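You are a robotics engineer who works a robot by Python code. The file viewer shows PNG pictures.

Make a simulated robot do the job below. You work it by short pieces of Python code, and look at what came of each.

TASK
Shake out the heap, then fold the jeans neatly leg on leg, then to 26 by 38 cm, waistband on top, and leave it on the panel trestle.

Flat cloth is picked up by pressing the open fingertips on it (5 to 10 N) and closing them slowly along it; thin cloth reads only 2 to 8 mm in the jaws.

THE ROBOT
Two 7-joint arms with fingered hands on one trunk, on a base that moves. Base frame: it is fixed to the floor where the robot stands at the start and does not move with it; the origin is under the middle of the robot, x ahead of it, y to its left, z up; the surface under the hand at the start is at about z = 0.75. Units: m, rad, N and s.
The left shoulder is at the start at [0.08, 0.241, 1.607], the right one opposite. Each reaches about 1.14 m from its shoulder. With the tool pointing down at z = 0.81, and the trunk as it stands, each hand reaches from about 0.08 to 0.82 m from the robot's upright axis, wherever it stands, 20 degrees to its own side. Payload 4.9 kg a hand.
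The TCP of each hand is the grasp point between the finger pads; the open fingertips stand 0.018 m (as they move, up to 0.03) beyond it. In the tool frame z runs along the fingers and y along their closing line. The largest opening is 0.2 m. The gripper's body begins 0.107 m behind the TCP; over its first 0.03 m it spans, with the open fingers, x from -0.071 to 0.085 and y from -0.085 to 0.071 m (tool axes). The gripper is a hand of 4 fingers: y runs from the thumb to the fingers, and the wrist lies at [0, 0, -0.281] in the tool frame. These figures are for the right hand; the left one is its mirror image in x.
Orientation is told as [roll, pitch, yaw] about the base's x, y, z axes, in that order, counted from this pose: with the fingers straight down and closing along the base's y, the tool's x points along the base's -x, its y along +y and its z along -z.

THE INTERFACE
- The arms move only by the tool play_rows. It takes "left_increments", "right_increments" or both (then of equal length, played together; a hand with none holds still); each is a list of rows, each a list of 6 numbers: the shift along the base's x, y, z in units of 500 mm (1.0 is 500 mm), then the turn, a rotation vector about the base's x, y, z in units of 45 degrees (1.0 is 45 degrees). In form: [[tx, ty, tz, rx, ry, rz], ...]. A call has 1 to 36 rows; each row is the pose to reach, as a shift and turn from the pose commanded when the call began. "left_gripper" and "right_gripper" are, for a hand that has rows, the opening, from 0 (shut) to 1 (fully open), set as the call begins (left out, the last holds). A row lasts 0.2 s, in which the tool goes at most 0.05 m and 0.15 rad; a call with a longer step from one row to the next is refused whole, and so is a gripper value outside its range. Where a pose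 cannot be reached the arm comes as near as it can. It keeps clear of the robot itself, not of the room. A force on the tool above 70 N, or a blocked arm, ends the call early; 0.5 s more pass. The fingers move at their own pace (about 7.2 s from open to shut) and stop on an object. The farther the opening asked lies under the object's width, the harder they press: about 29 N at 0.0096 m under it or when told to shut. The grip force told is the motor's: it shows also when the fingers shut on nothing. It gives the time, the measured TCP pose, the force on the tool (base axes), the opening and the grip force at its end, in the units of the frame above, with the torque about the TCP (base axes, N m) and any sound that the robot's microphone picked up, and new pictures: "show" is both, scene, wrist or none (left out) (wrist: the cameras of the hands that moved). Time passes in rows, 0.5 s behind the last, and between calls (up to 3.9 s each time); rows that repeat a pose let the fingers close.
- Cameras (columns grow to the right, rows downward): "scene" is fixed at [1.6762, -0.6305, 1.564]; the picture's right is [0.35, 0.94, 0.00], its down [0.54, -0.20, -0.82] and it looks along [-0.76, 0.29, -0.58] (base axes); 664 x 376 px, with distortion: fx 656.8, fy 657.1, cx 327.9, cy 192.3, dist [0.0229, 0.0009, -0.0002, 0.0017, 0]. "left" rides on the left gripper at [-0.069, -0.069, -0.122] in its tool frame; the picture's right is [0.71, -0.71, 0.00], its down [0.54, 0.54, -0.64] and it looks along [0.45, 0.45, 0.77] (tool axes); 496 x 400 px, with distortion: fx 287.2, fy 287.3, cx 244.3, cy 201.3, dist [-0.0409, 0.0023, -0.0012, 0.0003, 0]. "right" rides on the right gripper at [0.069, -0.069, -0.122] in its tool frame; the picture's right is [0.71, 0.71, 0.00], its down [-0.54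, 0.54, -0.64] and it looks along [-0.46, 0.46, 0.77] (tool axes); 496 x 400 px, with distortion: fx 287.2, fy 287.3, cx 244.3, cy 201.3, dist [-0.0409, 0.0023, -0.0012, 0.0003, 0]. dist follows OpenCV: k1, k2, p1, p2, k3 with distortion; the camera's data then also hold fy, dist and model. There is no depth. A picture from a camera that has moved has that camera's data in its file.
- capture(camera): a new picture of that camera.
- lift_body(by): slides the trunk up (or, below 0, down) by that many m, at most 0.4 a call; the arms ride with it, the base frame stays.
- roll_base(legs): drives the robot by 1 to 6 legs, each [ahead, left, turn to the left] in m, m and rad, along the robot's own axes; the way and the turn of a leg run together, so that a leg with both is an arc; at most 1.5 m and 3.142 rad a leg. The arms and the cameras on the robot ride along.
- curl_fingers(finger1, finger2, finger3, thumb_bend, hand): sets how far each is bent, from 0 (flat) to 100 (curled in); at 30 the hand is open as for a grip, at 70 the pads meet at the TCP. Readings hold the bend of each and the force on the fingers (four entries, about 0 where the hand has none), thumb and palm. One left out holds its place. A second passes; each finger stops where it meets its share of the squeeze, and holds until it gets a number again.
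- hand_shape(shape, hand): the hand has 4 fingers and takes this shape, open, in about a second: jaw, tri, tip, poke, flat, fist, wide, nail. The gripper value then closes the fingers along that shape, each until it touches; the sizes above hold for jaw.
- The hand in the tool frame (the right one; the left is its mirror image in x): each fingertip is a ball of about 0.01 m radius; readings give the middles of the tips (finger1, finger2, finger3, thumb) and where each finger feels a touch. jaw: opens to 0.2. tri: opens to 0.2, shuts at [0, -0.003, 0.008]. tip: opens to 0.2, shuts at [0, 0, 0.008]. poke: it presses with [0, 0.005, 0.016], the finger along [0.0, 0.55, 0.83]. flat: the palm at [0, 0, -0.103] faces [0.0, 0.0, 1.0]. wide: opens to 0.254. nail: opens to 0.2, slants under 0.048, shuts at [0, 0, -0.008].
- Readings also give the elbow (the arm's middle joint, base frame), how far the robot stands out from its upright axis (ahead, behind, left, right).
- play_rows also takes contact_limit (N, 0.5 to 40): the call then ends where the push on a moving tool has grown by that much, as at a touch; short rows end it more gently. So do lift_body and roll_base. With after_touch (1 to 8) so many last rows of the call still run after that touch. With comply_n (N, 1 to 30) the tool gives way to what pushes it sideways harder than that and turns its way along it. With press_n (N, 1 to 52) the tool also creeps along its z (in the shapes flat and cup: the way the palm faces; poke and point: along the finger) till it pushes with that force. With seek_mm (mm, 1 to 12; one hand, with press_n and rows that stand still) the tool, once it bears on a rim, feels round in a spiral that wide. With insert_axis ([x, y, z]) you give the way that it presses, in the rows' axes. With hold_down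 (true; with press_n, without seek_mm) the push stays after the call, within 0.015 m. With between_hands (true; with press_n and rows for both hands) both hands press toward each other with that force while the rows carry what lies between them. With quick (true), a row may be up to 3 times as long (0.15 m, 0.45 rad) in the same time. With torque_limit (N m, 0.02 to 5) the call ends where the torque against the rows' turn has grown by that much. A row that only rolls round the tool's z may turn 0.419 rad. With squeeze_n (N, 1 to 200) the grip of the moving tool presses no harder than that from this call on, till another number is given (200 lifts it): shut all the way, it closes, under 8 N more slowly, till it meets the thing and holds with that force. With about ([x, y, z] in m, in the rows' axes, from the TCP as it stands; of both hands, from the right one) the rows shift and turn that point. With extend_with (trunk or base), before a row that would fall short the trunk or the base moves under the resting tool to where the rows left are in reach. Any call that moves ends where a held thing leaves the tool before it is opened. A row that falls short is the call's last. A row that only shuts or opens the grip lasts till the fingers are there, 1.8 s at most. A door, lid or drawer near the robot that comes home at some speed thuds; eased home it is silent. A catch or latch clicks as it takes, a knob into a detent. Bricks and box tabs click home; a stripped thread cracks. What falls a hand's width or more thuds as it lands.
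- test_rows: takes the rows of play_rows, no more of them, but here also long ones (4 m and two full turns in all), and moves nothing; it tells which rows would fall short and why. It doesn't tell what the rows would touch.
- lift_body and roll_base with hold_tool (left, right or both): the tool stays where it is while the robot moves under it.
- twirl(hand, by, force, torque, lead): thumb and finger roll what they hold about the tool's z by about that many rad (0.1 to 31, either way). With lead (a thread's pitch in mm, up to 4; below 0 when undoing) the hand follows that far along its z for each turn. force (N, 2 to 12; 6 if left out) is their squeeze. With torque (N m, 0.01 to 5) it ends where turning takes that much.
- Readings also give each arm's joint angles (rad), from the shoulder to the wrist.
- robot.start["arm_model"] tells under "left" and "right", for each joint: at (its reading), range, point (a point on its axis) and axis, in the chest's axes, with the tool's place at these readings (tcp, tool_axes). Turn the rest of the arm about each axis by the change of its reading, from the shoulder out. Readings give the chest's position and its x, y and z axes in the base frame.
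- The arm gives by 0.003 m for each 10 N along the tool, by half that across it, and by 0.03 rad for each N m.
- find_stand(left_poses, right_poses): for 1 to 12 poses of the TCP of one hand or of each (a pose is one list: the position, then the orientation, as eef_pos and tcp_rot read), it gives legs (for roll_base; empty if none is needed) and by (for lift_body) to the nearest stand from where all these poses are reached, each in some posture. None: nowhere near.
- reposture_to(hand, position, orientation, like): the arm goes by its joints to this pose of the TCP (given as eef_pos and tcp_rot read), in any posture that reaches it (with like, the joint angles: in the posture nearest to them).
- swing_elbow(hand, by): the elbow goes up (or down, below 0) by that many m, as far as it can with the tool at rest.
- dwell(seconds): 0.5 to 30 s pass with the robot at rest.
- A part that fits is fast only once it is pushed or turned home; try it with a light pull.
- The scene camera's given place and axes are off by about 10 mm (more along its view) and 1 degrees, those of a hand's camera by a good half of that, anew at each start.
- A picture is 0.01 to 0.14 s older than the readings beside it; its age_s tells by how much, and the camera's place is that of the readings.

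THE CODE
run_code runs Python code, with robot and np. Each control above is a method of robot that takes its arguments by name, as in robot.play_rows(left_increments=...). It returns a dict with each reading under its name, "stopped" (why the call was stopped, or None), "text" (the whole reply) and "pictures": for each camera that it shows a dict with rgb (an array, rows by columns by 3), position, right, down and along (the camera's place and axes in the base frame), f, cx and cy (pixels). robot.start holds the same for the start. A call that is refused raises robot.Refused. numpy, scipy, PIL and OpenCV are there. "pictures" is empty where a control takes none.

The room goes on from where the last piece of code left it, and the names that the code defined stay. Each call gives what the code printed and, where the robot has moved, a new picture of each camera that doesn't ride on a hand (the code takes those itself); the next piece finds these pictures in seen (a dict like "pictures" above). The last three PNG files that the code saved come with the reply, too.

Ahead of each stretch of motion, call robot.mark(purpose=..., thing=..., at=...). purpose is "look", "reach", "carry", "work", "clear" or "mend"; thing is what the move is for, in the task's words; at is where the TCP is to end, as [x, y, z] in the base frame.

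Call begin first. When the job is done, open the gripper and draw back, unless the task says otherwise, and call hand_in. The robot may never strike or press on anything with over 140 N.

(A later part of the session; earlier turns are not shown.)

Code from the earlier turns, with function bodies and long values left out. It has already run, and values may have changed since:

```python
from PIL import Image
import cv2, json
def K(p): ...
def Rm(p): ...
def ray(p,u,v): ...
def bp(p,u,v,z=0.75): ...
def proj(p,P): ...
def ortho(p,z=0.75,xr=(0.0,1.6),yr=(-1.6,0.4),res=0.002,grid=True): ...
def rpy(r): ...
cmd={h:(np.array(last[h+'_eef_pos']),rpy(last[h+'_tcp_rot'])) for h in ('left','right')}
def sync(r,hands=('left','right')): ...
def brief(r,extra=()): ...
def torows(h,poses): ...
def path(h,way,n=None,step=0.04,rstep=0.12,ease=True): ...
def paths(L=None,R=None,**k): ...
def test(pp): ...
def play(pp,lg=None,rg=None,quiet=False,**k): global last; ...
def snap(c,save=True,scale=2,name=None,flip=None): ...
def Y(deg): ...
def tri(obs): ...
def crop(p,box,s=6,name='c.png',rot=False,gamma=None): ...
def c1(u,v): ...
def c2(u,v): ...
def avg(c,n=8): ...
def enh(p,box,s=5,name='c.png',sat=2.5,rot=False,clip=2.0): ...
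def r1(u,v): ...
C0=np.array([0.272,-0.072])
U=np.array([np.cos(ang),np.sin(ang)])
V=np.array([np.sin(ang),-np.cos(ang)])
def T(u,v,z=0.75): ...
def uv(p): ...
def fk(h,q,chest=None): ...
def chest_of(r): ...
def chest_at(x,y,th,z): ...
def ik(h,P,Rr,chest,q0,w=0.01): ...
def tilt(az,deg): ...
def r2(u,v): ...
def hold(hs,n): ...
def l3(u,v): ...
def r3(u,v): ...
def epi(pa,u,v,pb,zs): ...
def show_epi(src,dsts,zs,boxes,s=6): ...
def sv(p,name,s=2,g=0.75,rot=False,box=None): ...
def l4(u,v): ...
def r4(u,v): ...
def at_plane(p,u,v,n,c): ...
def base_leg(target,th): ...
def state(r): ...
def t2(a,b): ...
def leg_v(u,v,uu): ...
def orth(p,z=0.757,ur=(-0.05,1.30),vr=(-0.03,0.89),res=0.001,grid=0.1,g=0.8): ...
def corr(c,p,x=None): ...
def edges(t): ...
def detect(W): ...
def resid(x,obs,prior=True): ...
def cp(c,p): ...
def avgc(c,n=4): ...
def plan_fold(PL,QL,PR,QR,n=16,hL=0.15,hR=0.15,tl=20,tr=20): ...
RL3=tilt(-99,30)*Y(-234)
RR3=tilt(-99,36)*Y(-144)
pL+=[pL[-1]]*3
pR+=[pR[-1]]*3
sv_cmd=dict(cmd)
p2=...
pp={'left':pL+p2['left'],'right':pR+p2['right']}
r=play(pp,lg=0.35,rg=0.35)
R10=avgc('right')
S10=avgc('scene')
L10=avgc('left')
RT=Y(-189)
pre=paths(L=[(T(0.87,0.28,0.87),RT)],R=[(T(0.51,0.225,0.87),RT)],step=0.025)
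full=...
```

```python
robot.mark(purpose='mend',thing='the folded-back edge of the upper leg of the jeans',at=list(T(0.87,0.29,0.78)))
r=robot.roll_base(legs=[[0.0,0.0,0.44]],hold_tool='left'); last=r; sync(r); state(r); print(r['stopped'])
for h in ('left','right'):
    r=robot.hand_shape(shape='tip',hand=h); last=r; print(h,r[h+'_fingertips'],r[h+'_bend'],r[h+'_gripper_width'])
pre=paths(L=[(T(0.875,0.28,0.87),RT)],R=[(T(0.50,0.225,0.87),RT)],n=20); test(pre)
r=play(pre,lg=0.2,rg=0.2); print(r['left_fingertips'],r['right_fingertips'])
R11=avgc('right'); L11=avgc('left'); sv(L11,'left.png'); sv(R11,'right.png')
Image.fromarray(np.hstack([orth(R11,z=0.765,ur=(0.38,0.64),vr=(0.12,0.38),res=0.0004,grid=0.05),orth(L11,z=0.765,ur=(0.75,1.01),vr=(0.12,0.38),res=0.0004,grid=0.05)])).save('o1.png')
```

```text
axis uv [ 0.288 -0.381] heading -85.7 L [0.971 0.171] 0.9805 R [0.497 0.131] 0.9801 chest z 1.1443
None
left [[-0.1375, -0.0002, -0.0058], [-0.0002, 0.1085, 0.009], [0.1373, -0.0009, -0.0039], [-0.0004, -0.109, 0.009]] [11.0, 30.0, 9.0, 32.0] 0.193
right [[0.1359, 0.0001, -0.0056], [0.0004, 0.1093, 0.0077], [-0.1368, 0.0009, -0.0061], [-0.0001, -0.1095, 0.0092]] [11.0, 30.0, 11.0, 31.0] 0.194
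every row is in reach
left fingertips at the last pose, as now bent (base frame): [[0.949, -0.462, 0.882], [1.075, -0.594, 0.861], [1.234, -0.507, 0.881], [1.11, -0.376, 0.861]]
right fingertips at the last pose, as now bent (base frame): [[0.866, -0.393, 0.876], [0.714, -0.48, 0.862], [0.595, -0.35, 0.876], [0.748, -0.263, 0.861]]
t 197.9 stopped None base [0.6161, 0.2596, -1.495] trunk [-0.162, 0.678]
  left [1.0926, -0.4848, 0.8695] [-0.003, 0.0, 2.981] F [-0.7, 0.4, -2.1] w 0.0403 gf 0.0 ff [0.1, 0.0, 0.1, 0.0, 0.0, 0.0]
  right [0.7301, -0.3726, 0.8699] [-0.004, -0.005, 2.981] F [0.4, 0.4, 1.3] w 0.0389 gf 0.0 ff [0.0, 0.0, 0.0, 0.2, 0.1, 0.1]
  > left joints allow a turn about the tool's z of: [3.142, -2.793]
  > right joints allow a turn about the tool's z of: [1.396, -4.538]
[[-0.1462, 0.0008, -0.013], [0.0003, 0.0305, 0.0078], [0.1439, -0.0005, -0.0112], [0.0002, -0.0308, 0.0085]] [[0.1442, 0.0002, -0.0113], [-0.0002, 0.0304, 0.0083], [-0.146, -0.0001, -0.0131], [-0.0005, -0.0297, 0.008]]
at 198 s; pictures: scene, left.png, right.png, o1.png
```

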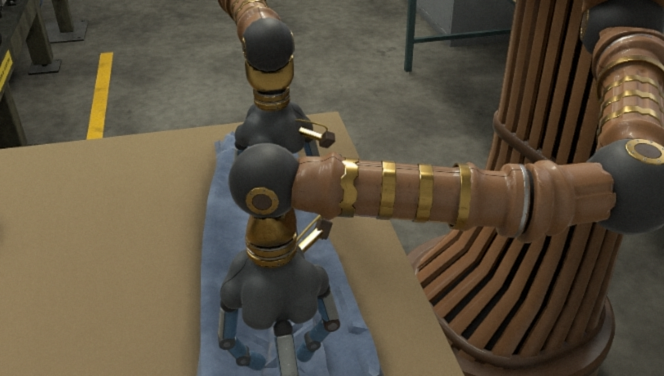

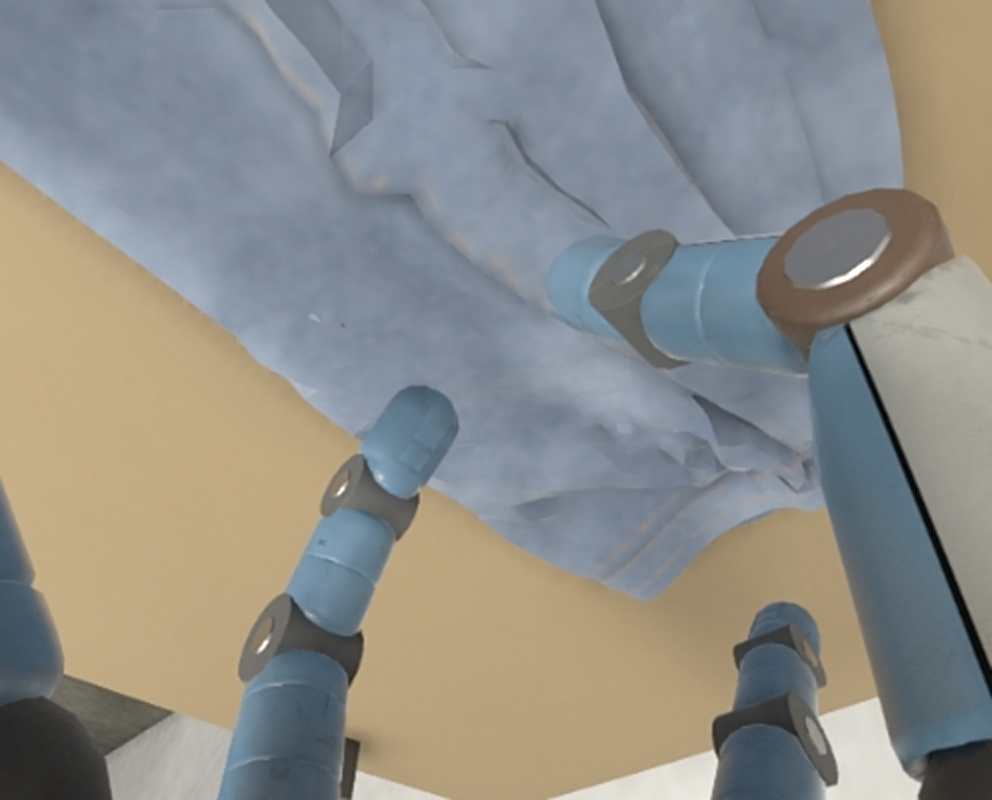

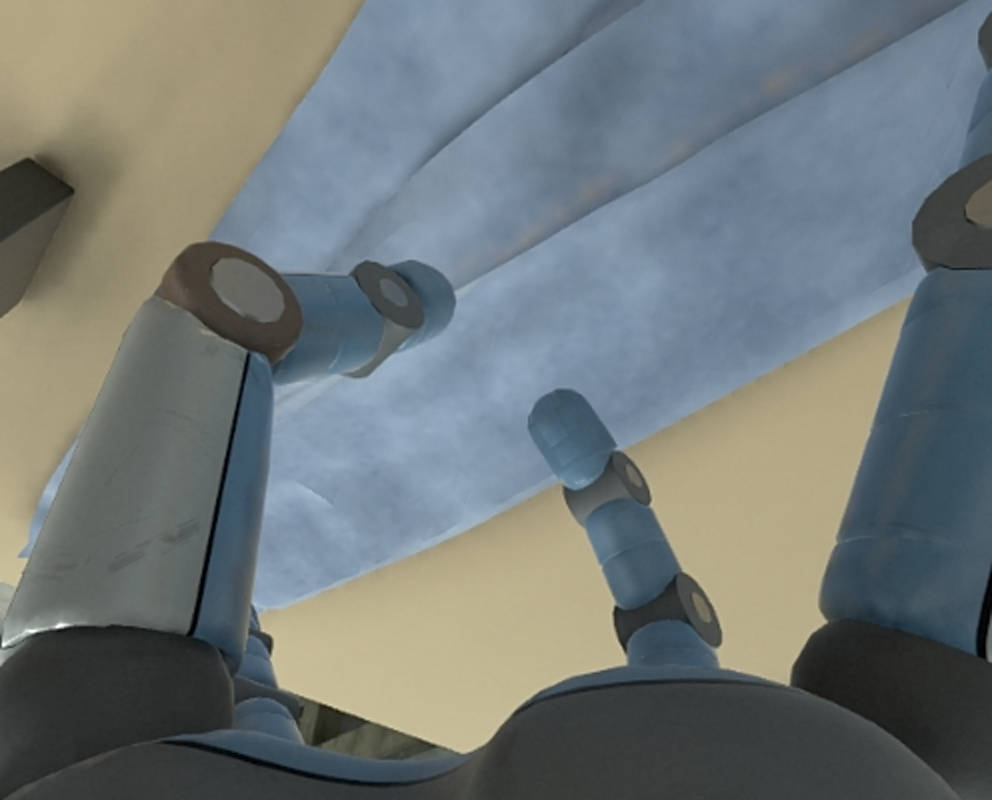

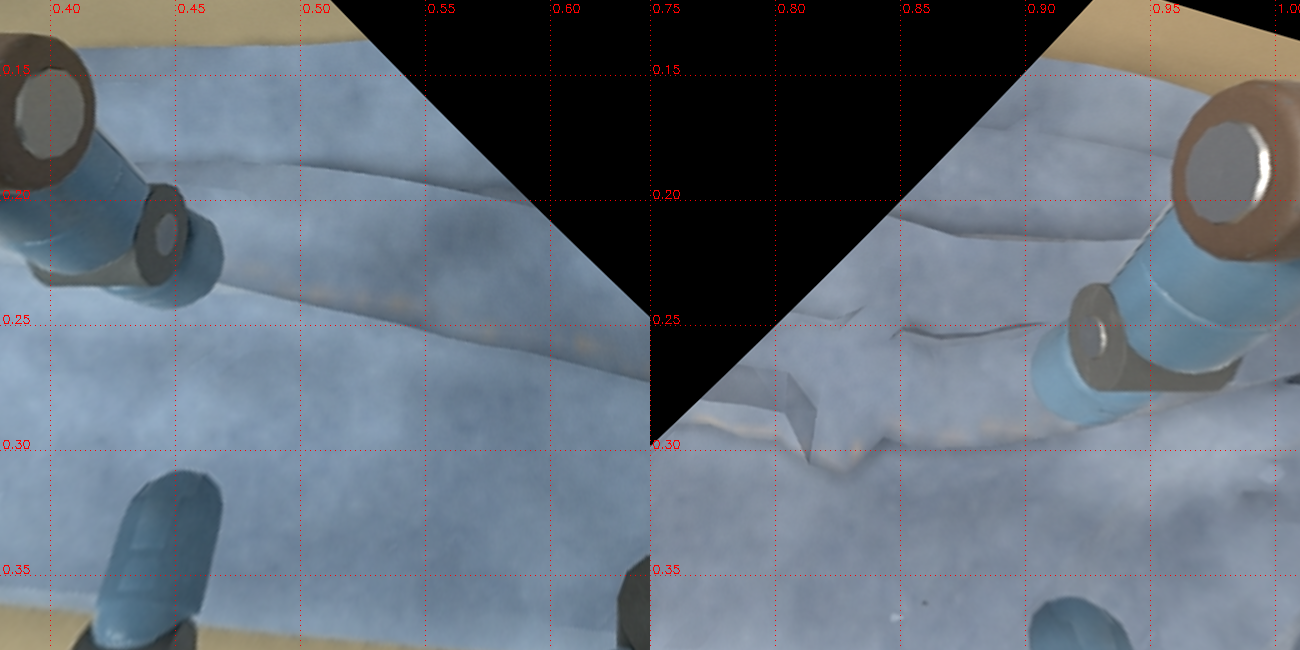

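```python
def warp(p,z,ur,vr,res):
    us=np.arange(ur[0],ur[1],res); vs=np.arange(vr[0],vr[1],res)
    Uu,Vv=np.meshgrid(us,vs); XY=C0+Uu.reshape(-1,1)*U+Vv.reshape(-1,1)*V
    q=proj(p,np.c_[XY,np.full(len(XY),z)]).reshape(Uu.shape+(2,)).astype(np.float32)
    g=np.log(p.get('f32',p['rgb'].astype(np.float32)).mean(2)+5).astype(np.float32)
    return cv2.remap(g,q[...,0],q[...,1],cv2.INTER_CUBIC,borderValue=np.nan)
def sweep(pa,pb,ur,vr,zs=np.arange(0.745,0.80,0.001),res=0.001,w=8):
    sc=[]
    for z in zs:
        a,b=[np.nan_to_num(warp(p,z,ur,vr,res)) for p in (pa,pb)]
        hp=lambda x: cv2.GaussianBlur(x,(0,0),1.2)-cv2.GaussianBlur(x,(0,0),6)
        a,b=np.clip(hp(a),-0.05,0.05),np.clip(hp(b),-0.05,0.05); G=lambda x: cv2.GaussianBlur(x,(0,0),w)
        sc.append(G(a*b)/np.sqrt(G(a*a)*G(b*b)+1e-12))
    sc=np.array(sc); return zs[sc.argmax(0)],sc.max(0)
def table(pa,pb,ur,vr,du=0.02,dv=0.015,**k):
    Z,C=sweep(pa,pb,(ur[0]-0.03,ur[1]+0.03),(vr[0]-0.03,vr[1]+0.03),**k)
    print('v\\u  ',' '.join(f'{u_:7.2f}' for u_ in np.arange(ur[0],ur[1]+1e-6,du)))
    for v_ in np.arange(vr[0],vr[1]+1e-6,dv):
        i=int(round((v_-vr[0]+0.03)*1000)); print(f'{v_:.3f}',' '.join((f'{(Z[i,j]-0.75)*1000:4.0f}/{int(C[i,j]*100):2d}' if C[i,j]>0.55 else '      -') for j in [int(round((u_-ur[0]+0.03)*1000)) for u_ in np.arange(ur[0],ur[1]+1e-6,du)]))
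table(L10,L11,(0.80,0.98),(0.17,0.38))
table(R10,R11,(0.40,0.60),(0.14,0.35))
```

```text
v\u      0.80    0.82    0.84    0.86    0.88    0.90    0.92    0.94    0.96    0.98
0.170       -       -       -       -       -       -    7/55    9/69       -       -
0.185       -       -       -       -       -       -    4/73    7/58       -       -
0.200       -       -       -       -       -       -   14/76       -       -       -
0.215       -       -       -       -       -       -   21/67       -       -       -
0.230       -       -       -       -       -       -       -       -       -    2/56
0.245       -       -       -       -       -       -       -       -       -       -
0.260       -       -       -       -       -       -       -       -       -   35/56
0.275   30/72   25/85   24/73   23/71   19/81   15/62   22/59       -       -   48/68
0.290   29/73   25/86   22/80   19/90   18/94   14/90   12/63   49/66       -   32/63
0.305       -   24/63       -   18/66   17/78   12/73    9/73   31/56   12/73   10/77
0.320       -       -       -       -       -    9/62   10/57   11/64    8/80    9/82
0.335   11/89   11/84   11/74   12/64   10/58   50/77   50/61   10/60    8/78   11/78
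0.350   14/82   15/88   17/78   16/73       -       -       -       -   11/75   18/84
0.365   19/86   19/90   18/88       -       -       -       -       -   16/64       -
0.380   24/98   23/94   23/81       -       -       -       -       -       -       -
v\u      0.40    0.42    0.44    0.46    0.48    0.50    0.52    0.54    0.56    0.58    0.60
0.140   21/62       -    6/85    3/83    5/88    5/66   32/74   28/82   22/92   17/84       -
0.155       -       -    8/78    8/78   10/79    8/84   26/61   22/83   17/86   13/89    7/78
0.170       -   -4/65    8/83    9/88   10/89    8/86    6/85   19/85   13/79    8/89    3/87
0.185       -       -       -    8/70    8/81    9/80    7/94    4/88    7/85    4/81   -2/90
0.200       -       -       -       -       -       -    3/74    0/88    5/81    0/72   -5/81
0.215       -       -       -       -       -       -       -       -       -   -5/60       -
0.230       -       -       -       -       -       -       -       -   40/60       -       -
0.245       -       -       -       -       -       -       -       -   41/58       -       -
0.260       -       -       -       -       -       -       -       -   -2/55       -       -
0.275       -       -       -       -       -       -       -       -   -5/56       -       -
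0.290   11/62       -       -       -       -       -       -       -       -       -       -
0.305   12/70       -       -       -       -       -       -       -       -       -    9/56
0.320   18/73       -       -       -       -       -       -       -       -       -       -
0.335   21/77       -       -       -       -       -       -       -       -       -       -
0.350   22/87       -       -       -       -       -       -       -       -       -       -
at 198 s; pictures: none, as the robot has not moved
```

```python
pp=paths(L=[(T(0.865,0.289,0.82),RT),(T(0.865,0.289,0.778),RT)],R=[(T(0.50,0.231,0.82),RT),(T(0.50,0.231,0.777),RT)],step=0.02)
r=play(pp,lg=0.16,rg=0.16)
sv(snap('right',False),'c1.png',s=2,box=(80,20,420,300));sv(snap('left',False),'c2.png',s=2,box=(80,20,420,300))
r=play(hold(['left','right'],7),lg=0.0,rg=0.0); print(r['left_fingertips'],r['right_fingertips'])
sv(snap('right',False),'c3.png',s=2,box=(80,20,420,300));sv(snap('left',False),'c4.png',s=2,box=(80,20,420,300))
def tile(fs,nc,name):
    ims=[np.asarray(Image.open(f)) for f in fs]; Image.fromarray(np.vstack([np.hstack(ims[i:i+nc]) for i in range(0,len(ims),nc)])).save(name)
tile(['c1.png','c2.png','c3.png','c4.png'],2,'t.png')
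```

```text
t 200.3 stopped None base [0.6161, 0.2596, -1.495] trunk [-0.162, 0.678]
  left [1.081, -0.4923, 0.7783] [-0.003, 0.0, 2.981] F [-1.8, -1.5, 4.4] w 0.032 gf 0.1 ff [0.0, 0.0, 0.0, 0.0, 0.1, 0.0]
  right [0.73, -0.378, 0.7776] [-0.004, -0.005, 2.981] F [-1.1, 0.0, 0.8] w 0.0328 gf 0.1 ff [0.1, 0.1, 0.0, 0.0, 0.0, 0.0]
  > left joints allow a turn about the tool's z of: [3.142, -2.793]
  > right joints allow a turn about the tool's z of: [1.396, -4.538]
t 203.7 stopped None base [0.6161, 0.2596, -1.495] trunk [-0.162, 0.678]
  left [1.0814, -0.4919, 0.7781] [-0.002, 0.0, 2.981] F [-1.0, -0.5, 1.1] w 0.0 gf 28.9 ff [0.0, 0.0, 0.0, 0.0, 0.0, 0.0]
  right [0.7301, -0.3778, 0.7779] [0.004, 0.0, 2.981] F [-1.4, -0.9, 3.1] w 0.0 gf 28.8 ff [0.0, 0.1, 0.1, 0.1, 0.1, 0.1]
  > left joints allow a turn about the tool's z of: [3.142, -2.793]
  > right joints allow a turn about the tool's z of: [1.396, -4.538]
[[-0.1158, 0.0003, 0.0057], [0.0004, 0.0066, 0.0115], [0.1168, 0.0, 0.006], [0.0002, -0.0053, 0.0092]] [[0.1158, 0.0, 0.0056], [-0.0005, 0.0153, 0.0124], [-0.1165, 0.0001, 0.0059], [0.0002, -0.0025, 0.0088]]
at 204 s; pictures: scene, c3.png, c4.png, t.png
```

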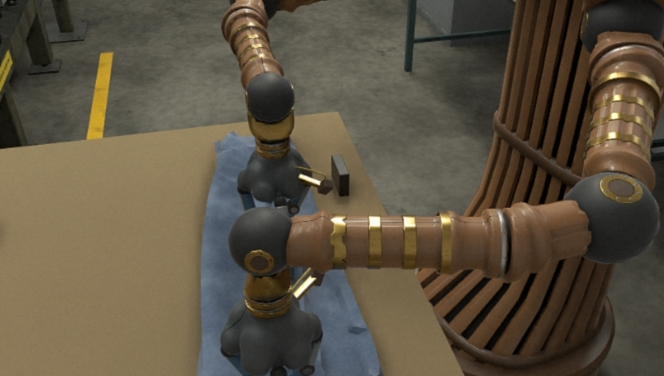

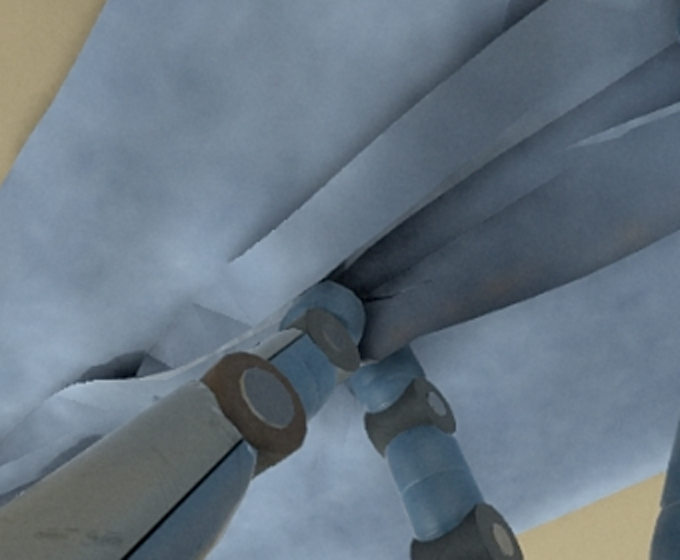

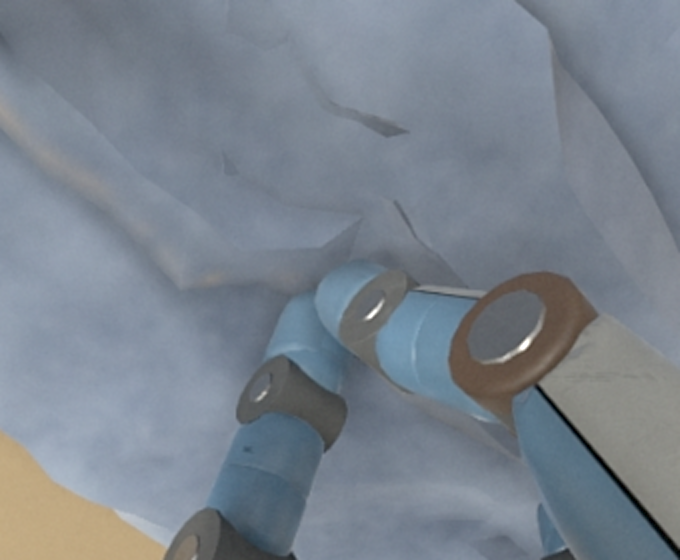

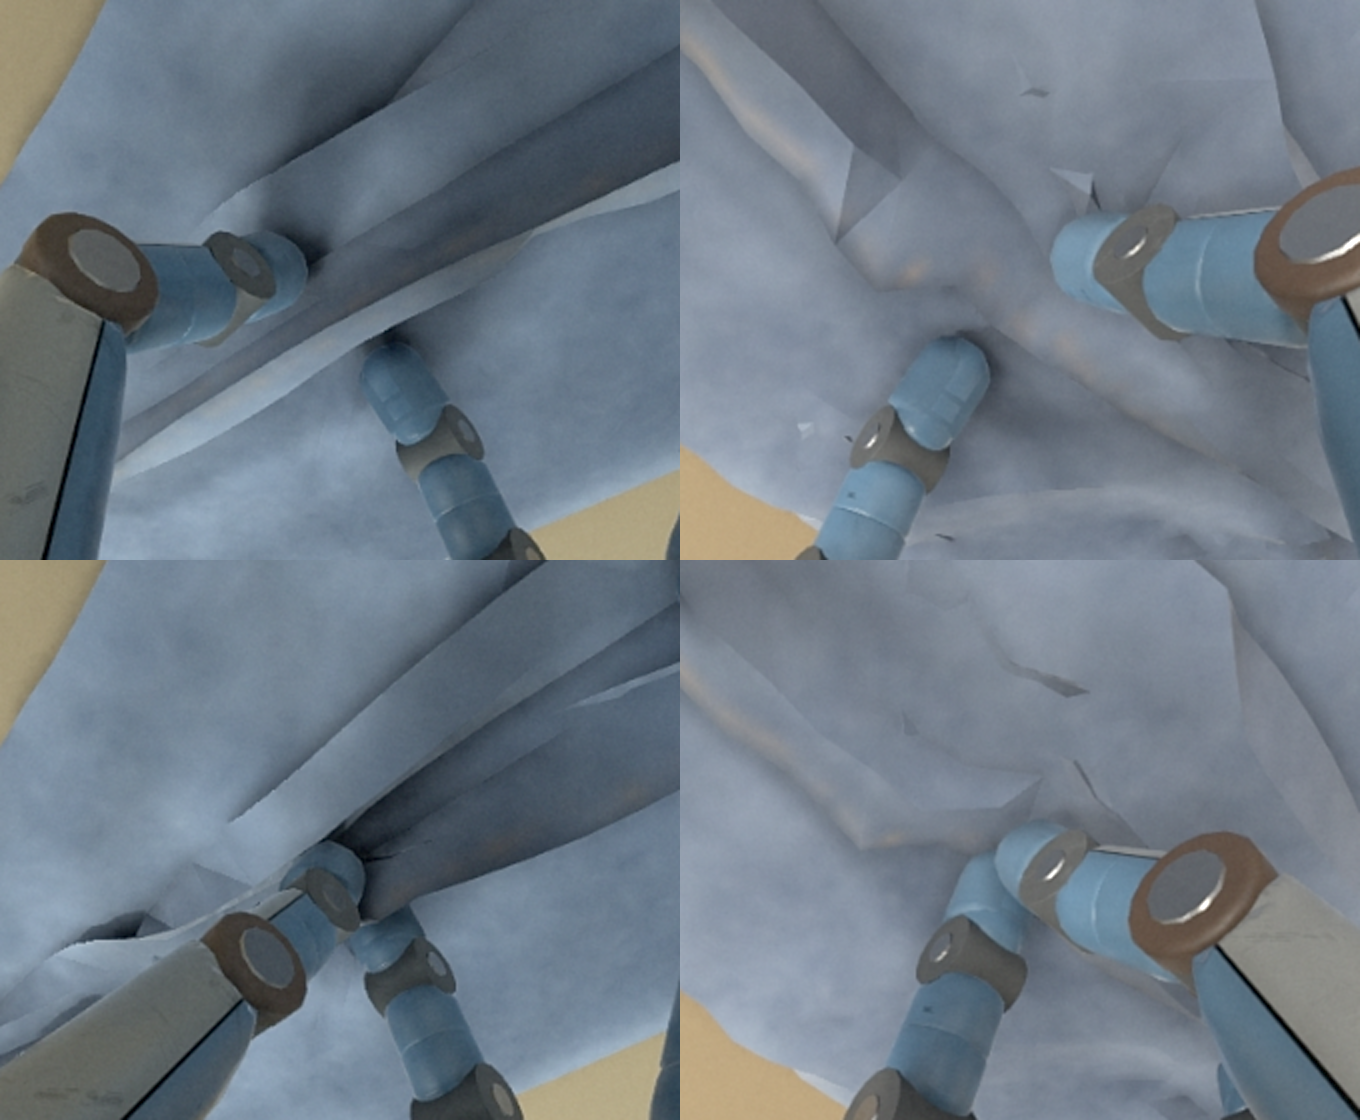

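```python
pp=paths(L=[(T(0.865,0.283,0.803),RT)],R=[(T(0.50,0.225,0.803),RT)],n=3)
r=play(pp); print(r['left_fingertips'],r['right_fingertips'])
R12=avgc('right',3); L12=avgc('left',3); sv(R12,'right.png'); sv(L12,'left.png')
Image.fromarray(orth(L12,z=0.768,ur=(0.75,1.05),vr=(0.15,0.42),res=0.0004,grid=0.05)).save('o1.png')
```

```text
t 204.9 stopped None base [0.6161, 0.2596, -1.495] trunk [-0.162, 0.678]
  left [1.0822, -0.4864, 0.8022] [-0.003, 0.0, 2.981] F [-0.6, 0.6, -1.1] w 0.0 gf 14.8 ff [0.0, 0.0, 0.1, 0.0, 0.0, 0.1]
  right [0.7312, -0.3723, 0.8036] [0.004, 0.0, 2.983] F [-2.2, -1.3, -0.4] w 0.0 gf 29.1 ff [0.0, 0.0, 0.0, 0.0, 0.1, 0.1]
  > left joints allow a turn about the tool's z of: [3.142, -2.793]
  > right joints allow a turn about the tool's z of: [1.396, -4.538]
[[-0.1242, -0.0006, 0.0028], [0.0004, 0.0082, 0.0123], [0.1239, -0.0002, 0.0022], [0.0001, -0.0066, 0.0091]] [[0.1158, 0.0, 0.0056], [-0.0005, 0.0153, 0.0124], [-0.1165, 0.0001, 0.0059], [0.0002, -0.0025, 0.0088]]
at 205 s; pictures: scene, right.png, left.png, o1.png
```

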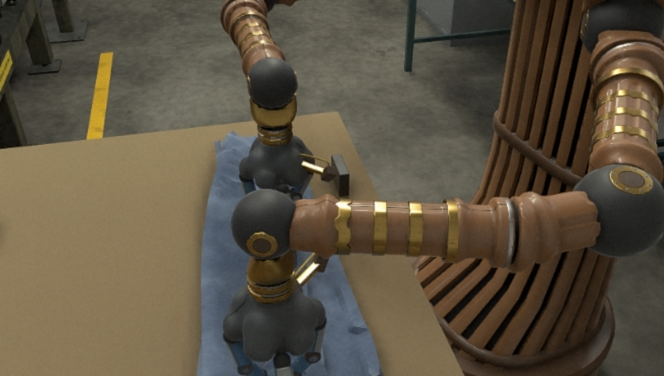

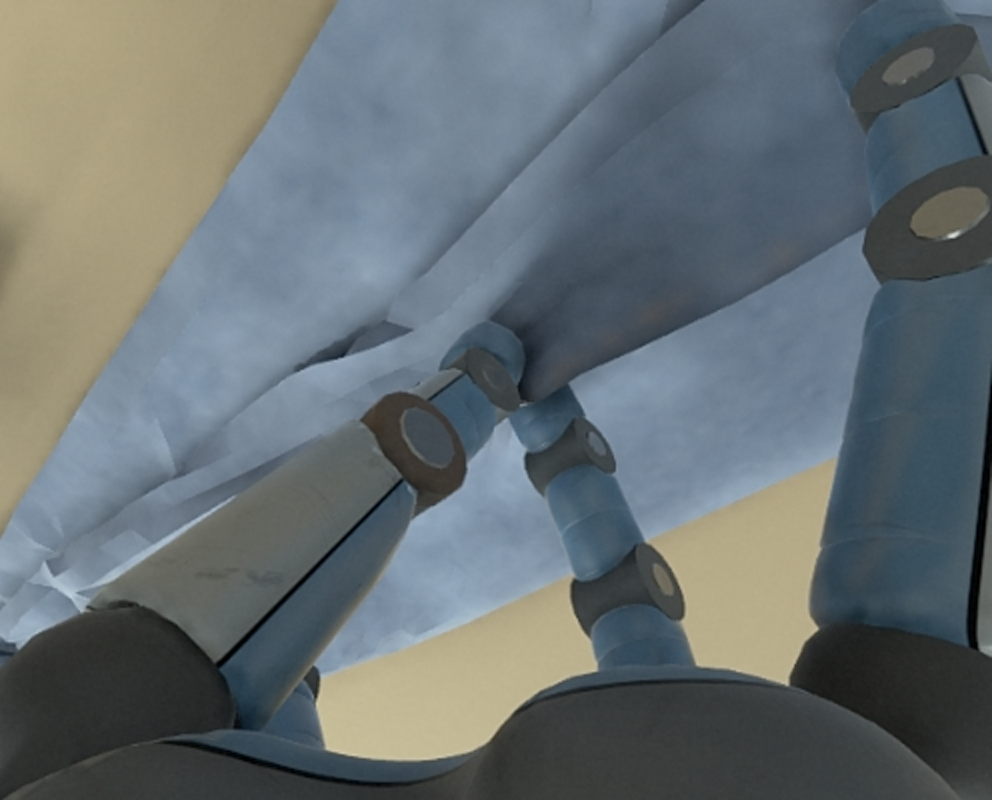

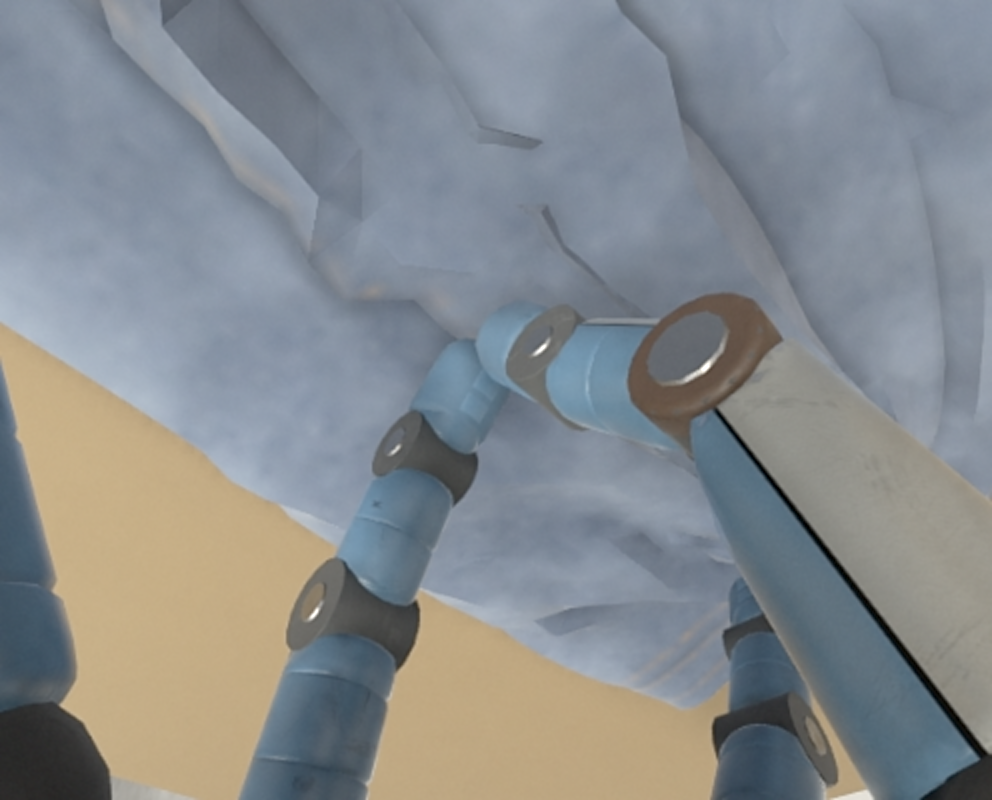

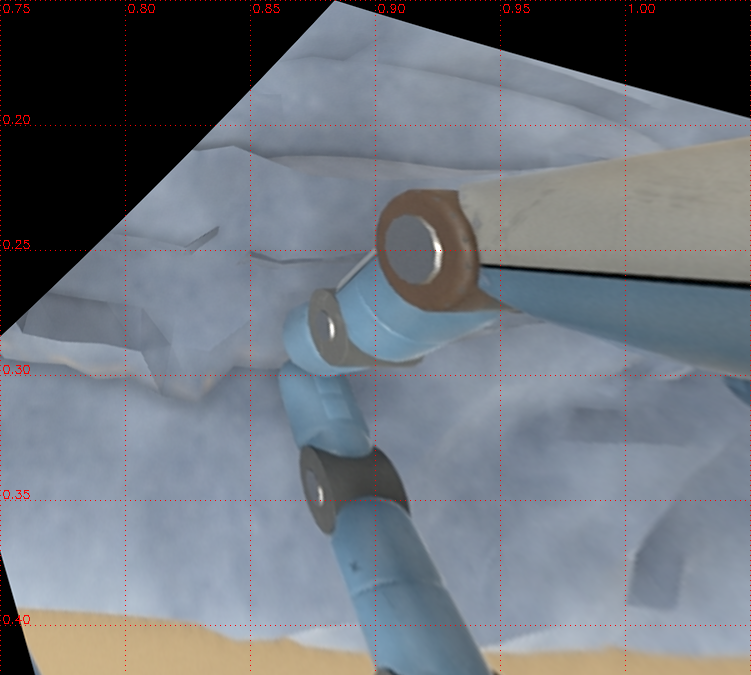

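```python
pp=paths(L=[(T(0.875,0.27,0.86),RT)],R=[(T(0.50,0.195,0.825),tilt(-99,10)*RT),(T(0.50,0.16,0.815),tilt(-99,22)*RT),(T(0.50,0.135,0.795),tilt(-99,30)*RT)],step=0.012); test(pp)
robot.mark(purpose='mend',thing='turn out the folded-back edge of the upper leg',at=list(T(0.5,0.135,0.795)))
r=play(pp,lg=0.2)
R12=avgc('right',3); L12=avgc('left',3); sv(R12,'right.png'); sv(L12,'left.png')
Image.fromarray(orth(L12,z=0.768,ur=(0.75,1.05),vr=(0.15,0.42),res=0.0004,grid=0.05)).save('o1.png')
```

```text
every row is in reach
left fingertips at the last pose, as now bent (base frame): [[0.964, -0.454, 0.861], [1.093, -0.484, 0.85], [1.224, -0.496, 0.863], [1.095, -0.469, 0.852]]
right fingertips at the last pose, as now bent (base frame): [[0.859, -0.304, 0.79], [0.742, -0.302, 0.792], [0.63, -0.268, 0.79], [0.744, -0.286, 0.786]]
t 207.7 stopped None base [0.6161, 0.2596, -1.495] trunk [-0.162, 0.678]
  left [1.0939, -0.4753, 0.8594] [-0.002, 0.0, 2.981] F [-0.8, 0.3, -1.6] w 0.0389 gf 0.1 ff [0.0, 0.1, 0.1, 0.1, 0.1, 0.1]
  right [0.7447, -0.2833, 0.7952] [0.518, -0.005, 2.981] F [0.0, -2.1, 0.8] w 0.0 gf 29.2 ff [0.0, 0.1, 0.0, 0.0, 0.0, 0.0]
  > left joints allow a turn about the tool's z of: [3.142, -2.793]
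  > right joints allow a turn about the tool's z of: [1.047, -5.411]
at 208 s; pictures: scene, right.png, left.png, o1.png
```

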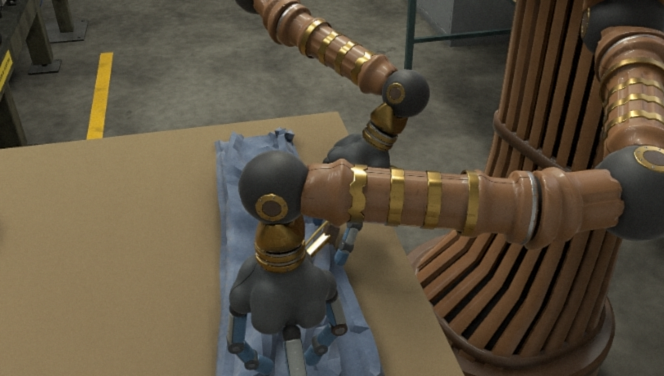

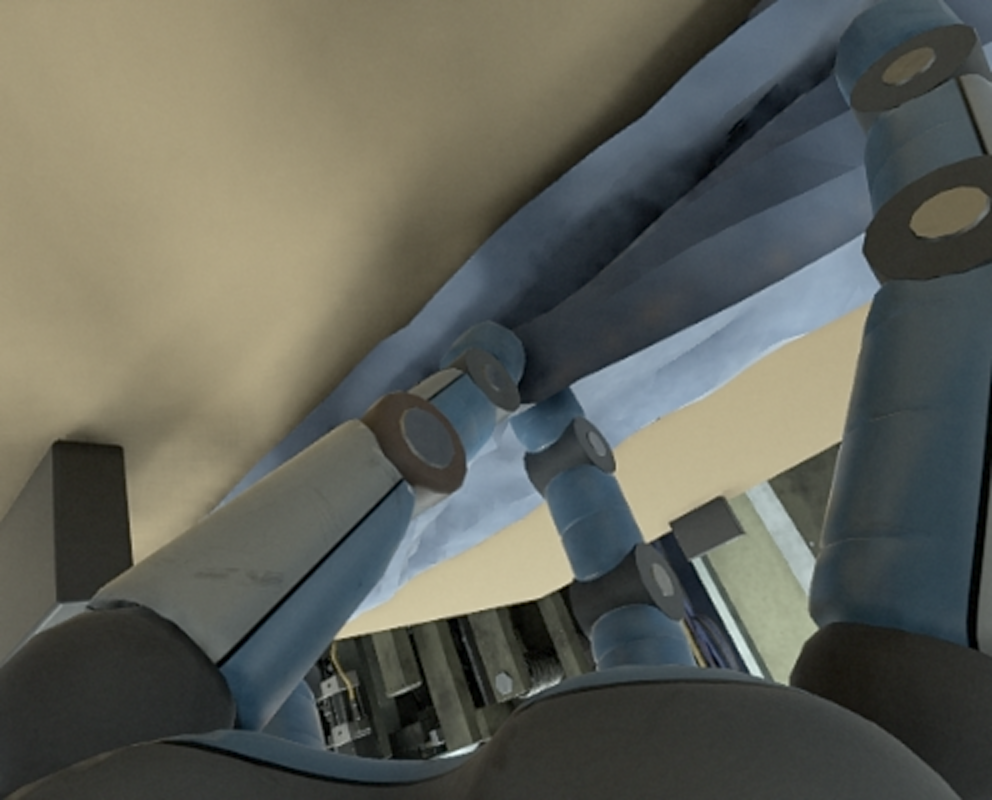

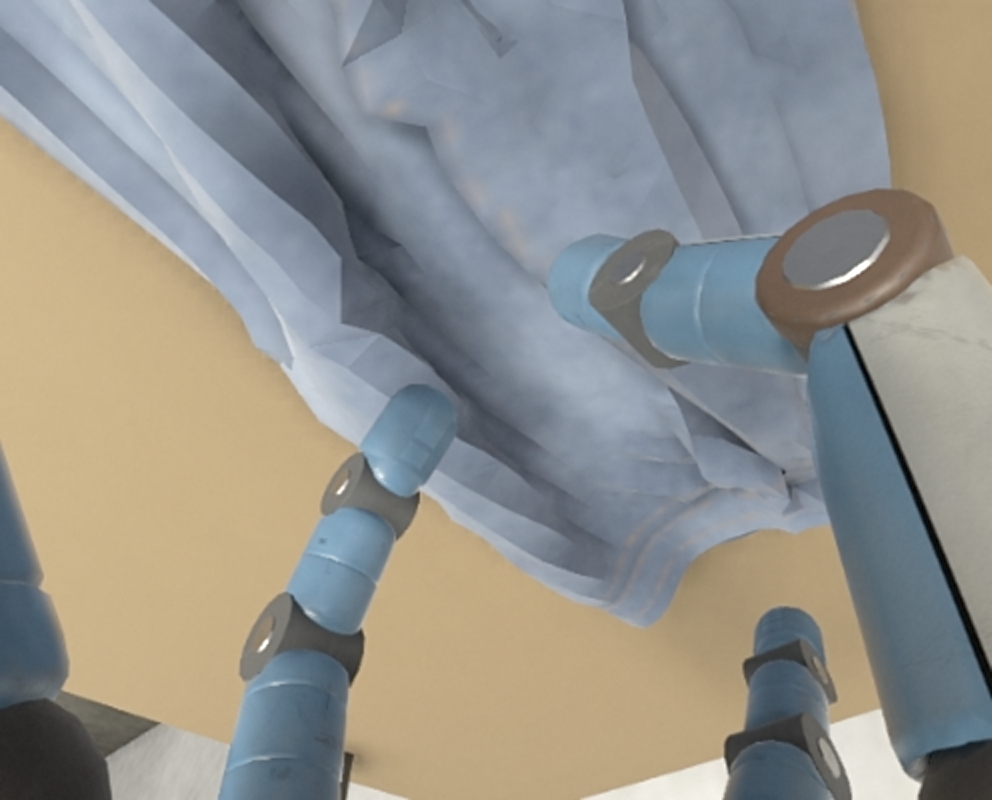

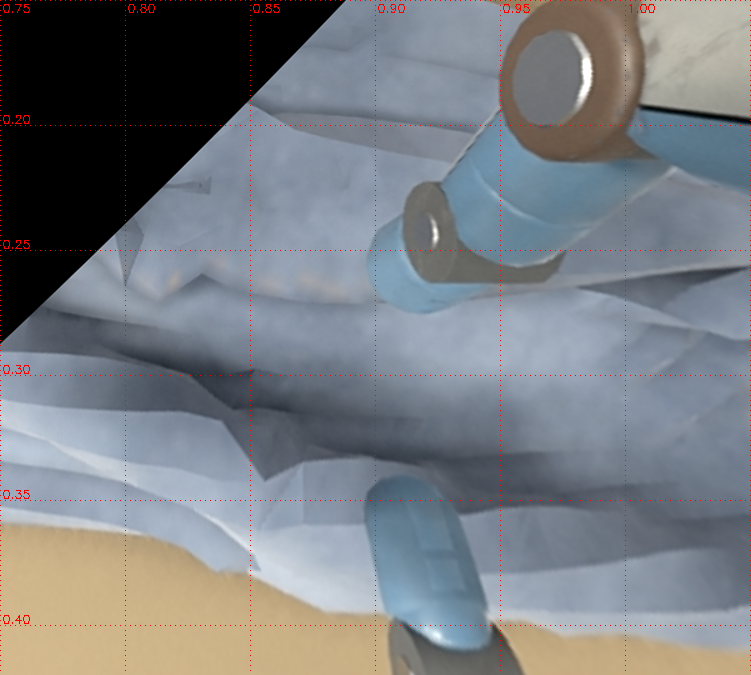

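```python
RS=tilt(81,15)*RT
pp=paths(L=[(T(0.885,0.266,0.82),RS),(T(0.885,0.266,0.781),RS)],step=0.02); test(pp)
robot.mark(purpose='mend',thing='the folded-back hip edge of the upper leg',at=list(T(0.885,0.25,0.777)))
r=play(pp); sv(snap('left',False),'c1.png',s=2,box=(80,20,420,300))
pp=paths(L=[(T(0.885,0.252,0.7775),RS)],n=7,ease=False); pp['left']+=[pp['left'][-1]]*2
r=play(pp,lg=0.0); print(r['left_fingertips']); sv(snap('left',False),'c2.png',s=2,box=(80,20,420,300)); tile(['c1.png','c2.png'],2,'t.png')
```

```text
every row is in reach
left fingertips at the last pose, as now bent (base frame): [[0.96, -0.453, 0.793], [1.1, -0.499, 0.764], [1.248, -0.499, 0.793], [1.109, -0.442, 0.781]]
t 209.9 stopped None base [0.6161, 0.2596, -1.495] trunk [-0.162, 0.678]
  left [1.1043, -0.4729, 0.7809] [-0.262, -0.003, 2.981] F [0.7, -0.6, 1.7] w 0.0396 gf 0.0 ff [0.1, 0.1, 0.1, 0.0, 0.1, 0.0]
  right [0.7453, -0.2831, 0.795] [0.517, -0.005, 2.981] F [-0.4, -2.0, 0.2] w 0.0 gf 28.7 ff [0.0, 0.1, 0.0, 0.1, 0.0, 0.0]
  > left joints allow a turn about the tool's z of: [2.967, -2.967]
t 212.2 stopped None base [0.6161, 0.2596, -1.495] trunk [-0.162, 0.678]
  left [1.1071, -0.4598, 0.7788] [-0.258, -0.004, 2.981] F [-0.2, -2.0, 1.9] w 0.0 gf 29.3 ff [0.0, 0.0, 0.0, 0.0, 0.0, 0.0]
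  right [0.7455, -0.283, 0.7952] [0.527, 0.002, 2.981] F [-0.7, -0.7, 0.0] w 0.0 gf 28.6 ff [0.0, 0.0, 0.1, 0.0, 0.1, 0.1]
  > left joints allow a turn about the tool's z of: [3.142, -2.793]
[[-0.134, -0.0005, -0.0043], [0.0003, 0.0096, 0.0115], [0.1342, 0.0, -0.0034], [0.0, -0.0027, 0.0102]]
at 213 s; pictures: scene, c1.png, c2.png, t.png
```

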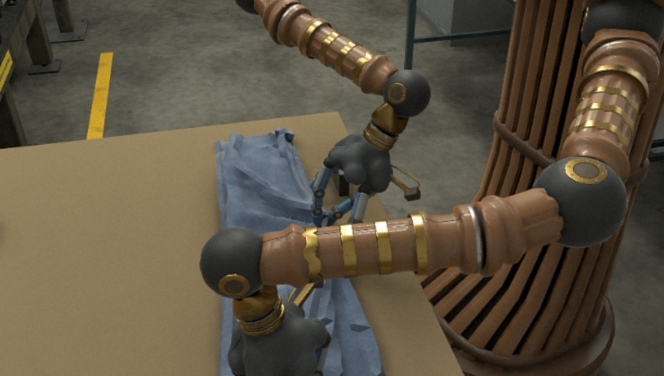

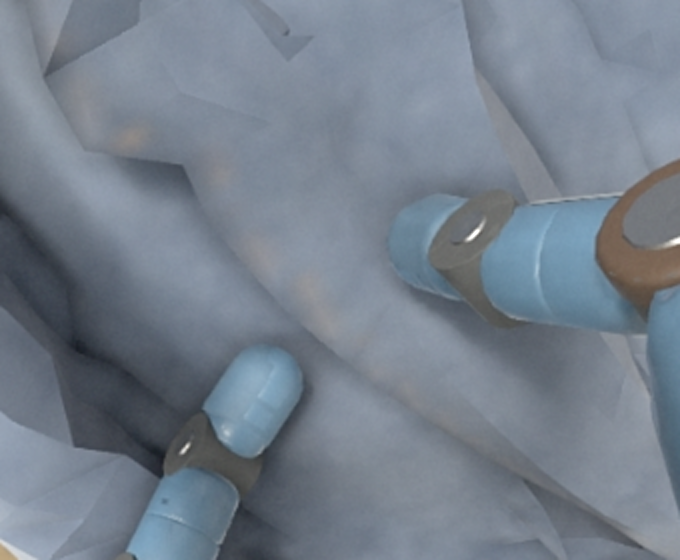

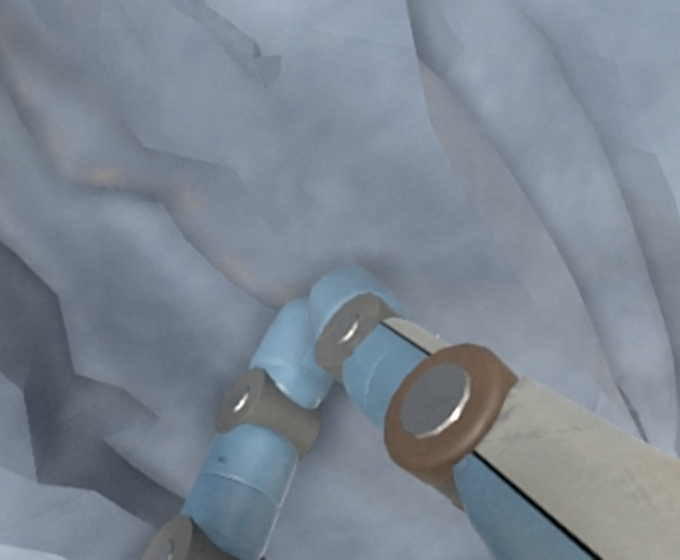

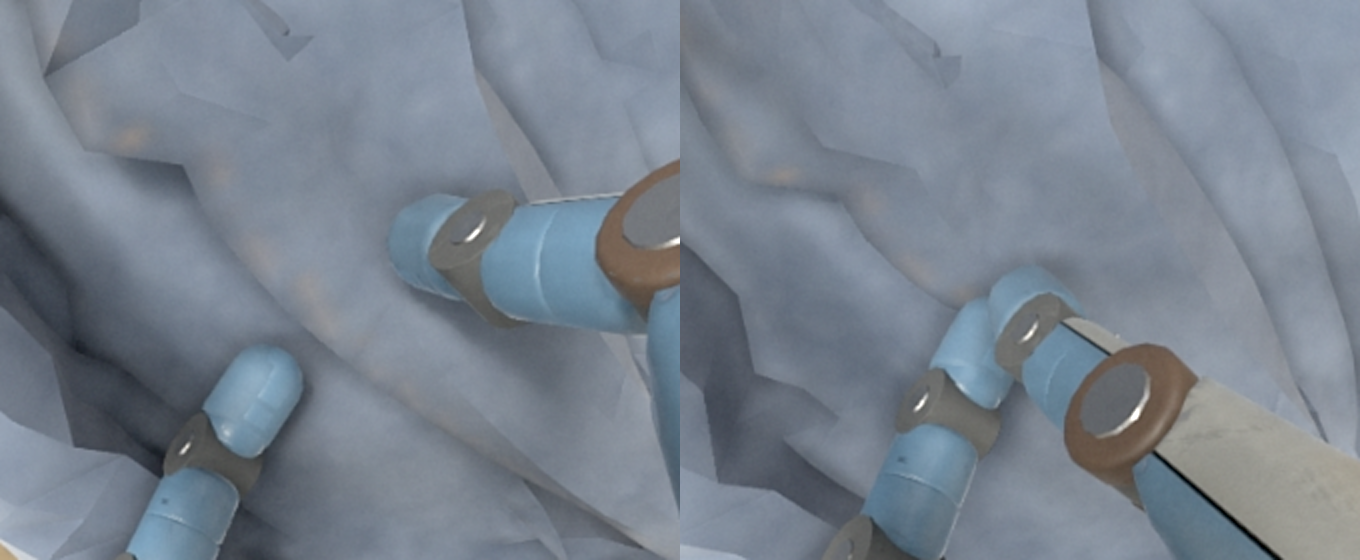

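```python
L13=avgc('left',5)
pp=paths(L=[(T(0.875,0.255,0.805),RS),(T(0.81,0.262,0.835),tilt(81,8)*RT)],step=0.015); test(pp)
r=play(pp,lg=0.2)
L14=avgc('left',5); sv(L14,'left.png')
Image.fromarray(orth(L14,z=0.772,ur=(0.70,1.0),vr=(0.15,0.40),res=0.0004,grid=0.05)).save('o1.png')
table(L13,L14,(0.78,0.92),(0.21,0.36),du=0.015,dv=0.01,w=5,zs=np.arange(0.75,0.805,0.001))
```

```text
every row is in reach
left fingertips at the last pose, as now bent (base frame): [[0.91, -0.437, 0.83], [1.03, -0.465, 0.822], [1.148, -0.475, 0.83], [1.032, -0.453, 0.825]]
t 214.8 stopped None base [0.6161, 0.2596, -1.495] trunk [-0.162, 0.678]
  left [1.0313, -0.4569, 0.8347] [-0.14, 0.002, 2.981] F [1.3, -0.6, -1.8] w 0.04 gf 0.0 ff [0.0, 0.0, 0.0, 0.0, 0.0, 0.1]
  right [0.7454, -0.2831, 0.7951] [0.527, 0.0, 2.981] F [-0.6, -0.6, 0.3] w 0.0 gf 29.3 ff [0.0, 0.1, 0.0, 0.0, 0.1, 0.0]
  > left joints allow a turn about the tool's z of: [3.316, -2.618]
v\u      0.78    0.80    0.81    0.83    0.84    0.86    0.87    0.89    0.90    0.92
0.210       -       -       -   16/83       -       -       -       -   23/74    5/74
0.220    0/56       -       -   11/62       -       -       -       -   55/62   52/81
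0.230       -       -       -       -       -       -   46/62       -       -       -
0.240       -       -       -       -       -       -       -       -   46/62       -
0.250       -       -       -       -       -       -       -       -       -       -
0.260   16/89   13/87   16/79   18/72       -       -       -       -       -       -
0.270   38/64    9/83   17/83   17/67    0/55       -       -   27/56   55/59   54/65
0.280       -    5/73   13/88   17/60   50/69       -       -   30/61   54/64   43/83
0.290       -       -    7/91    4/88   53/57       -   47/55   33/65   12/73   36/66
0.300       -       -    6/73    2/88   45/73       -   33/85   44/58   14/75       -
0.310       -       -       -   40/86   41/71   43/75   27/94   37/62       -       -
0.320       -       -       -   36/69   50/58   43/80   35/87   20/82       -       -
0.330       -       -   32/76       -   40/60   55/83   51/84   13/55   44/73       -
0.340       -       -   27/71   29/66   23/73   51/76   50/92   53/66   44/59   34/82
0.350    2/55       -   26/56   25/65   55/59   13/75   47/74   50/76       -   31/61
0.360       -       -       -       -   54/81    2/71    0/65       -       -       -
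at 215 s; pictures: scene, left.png, o1.png
```

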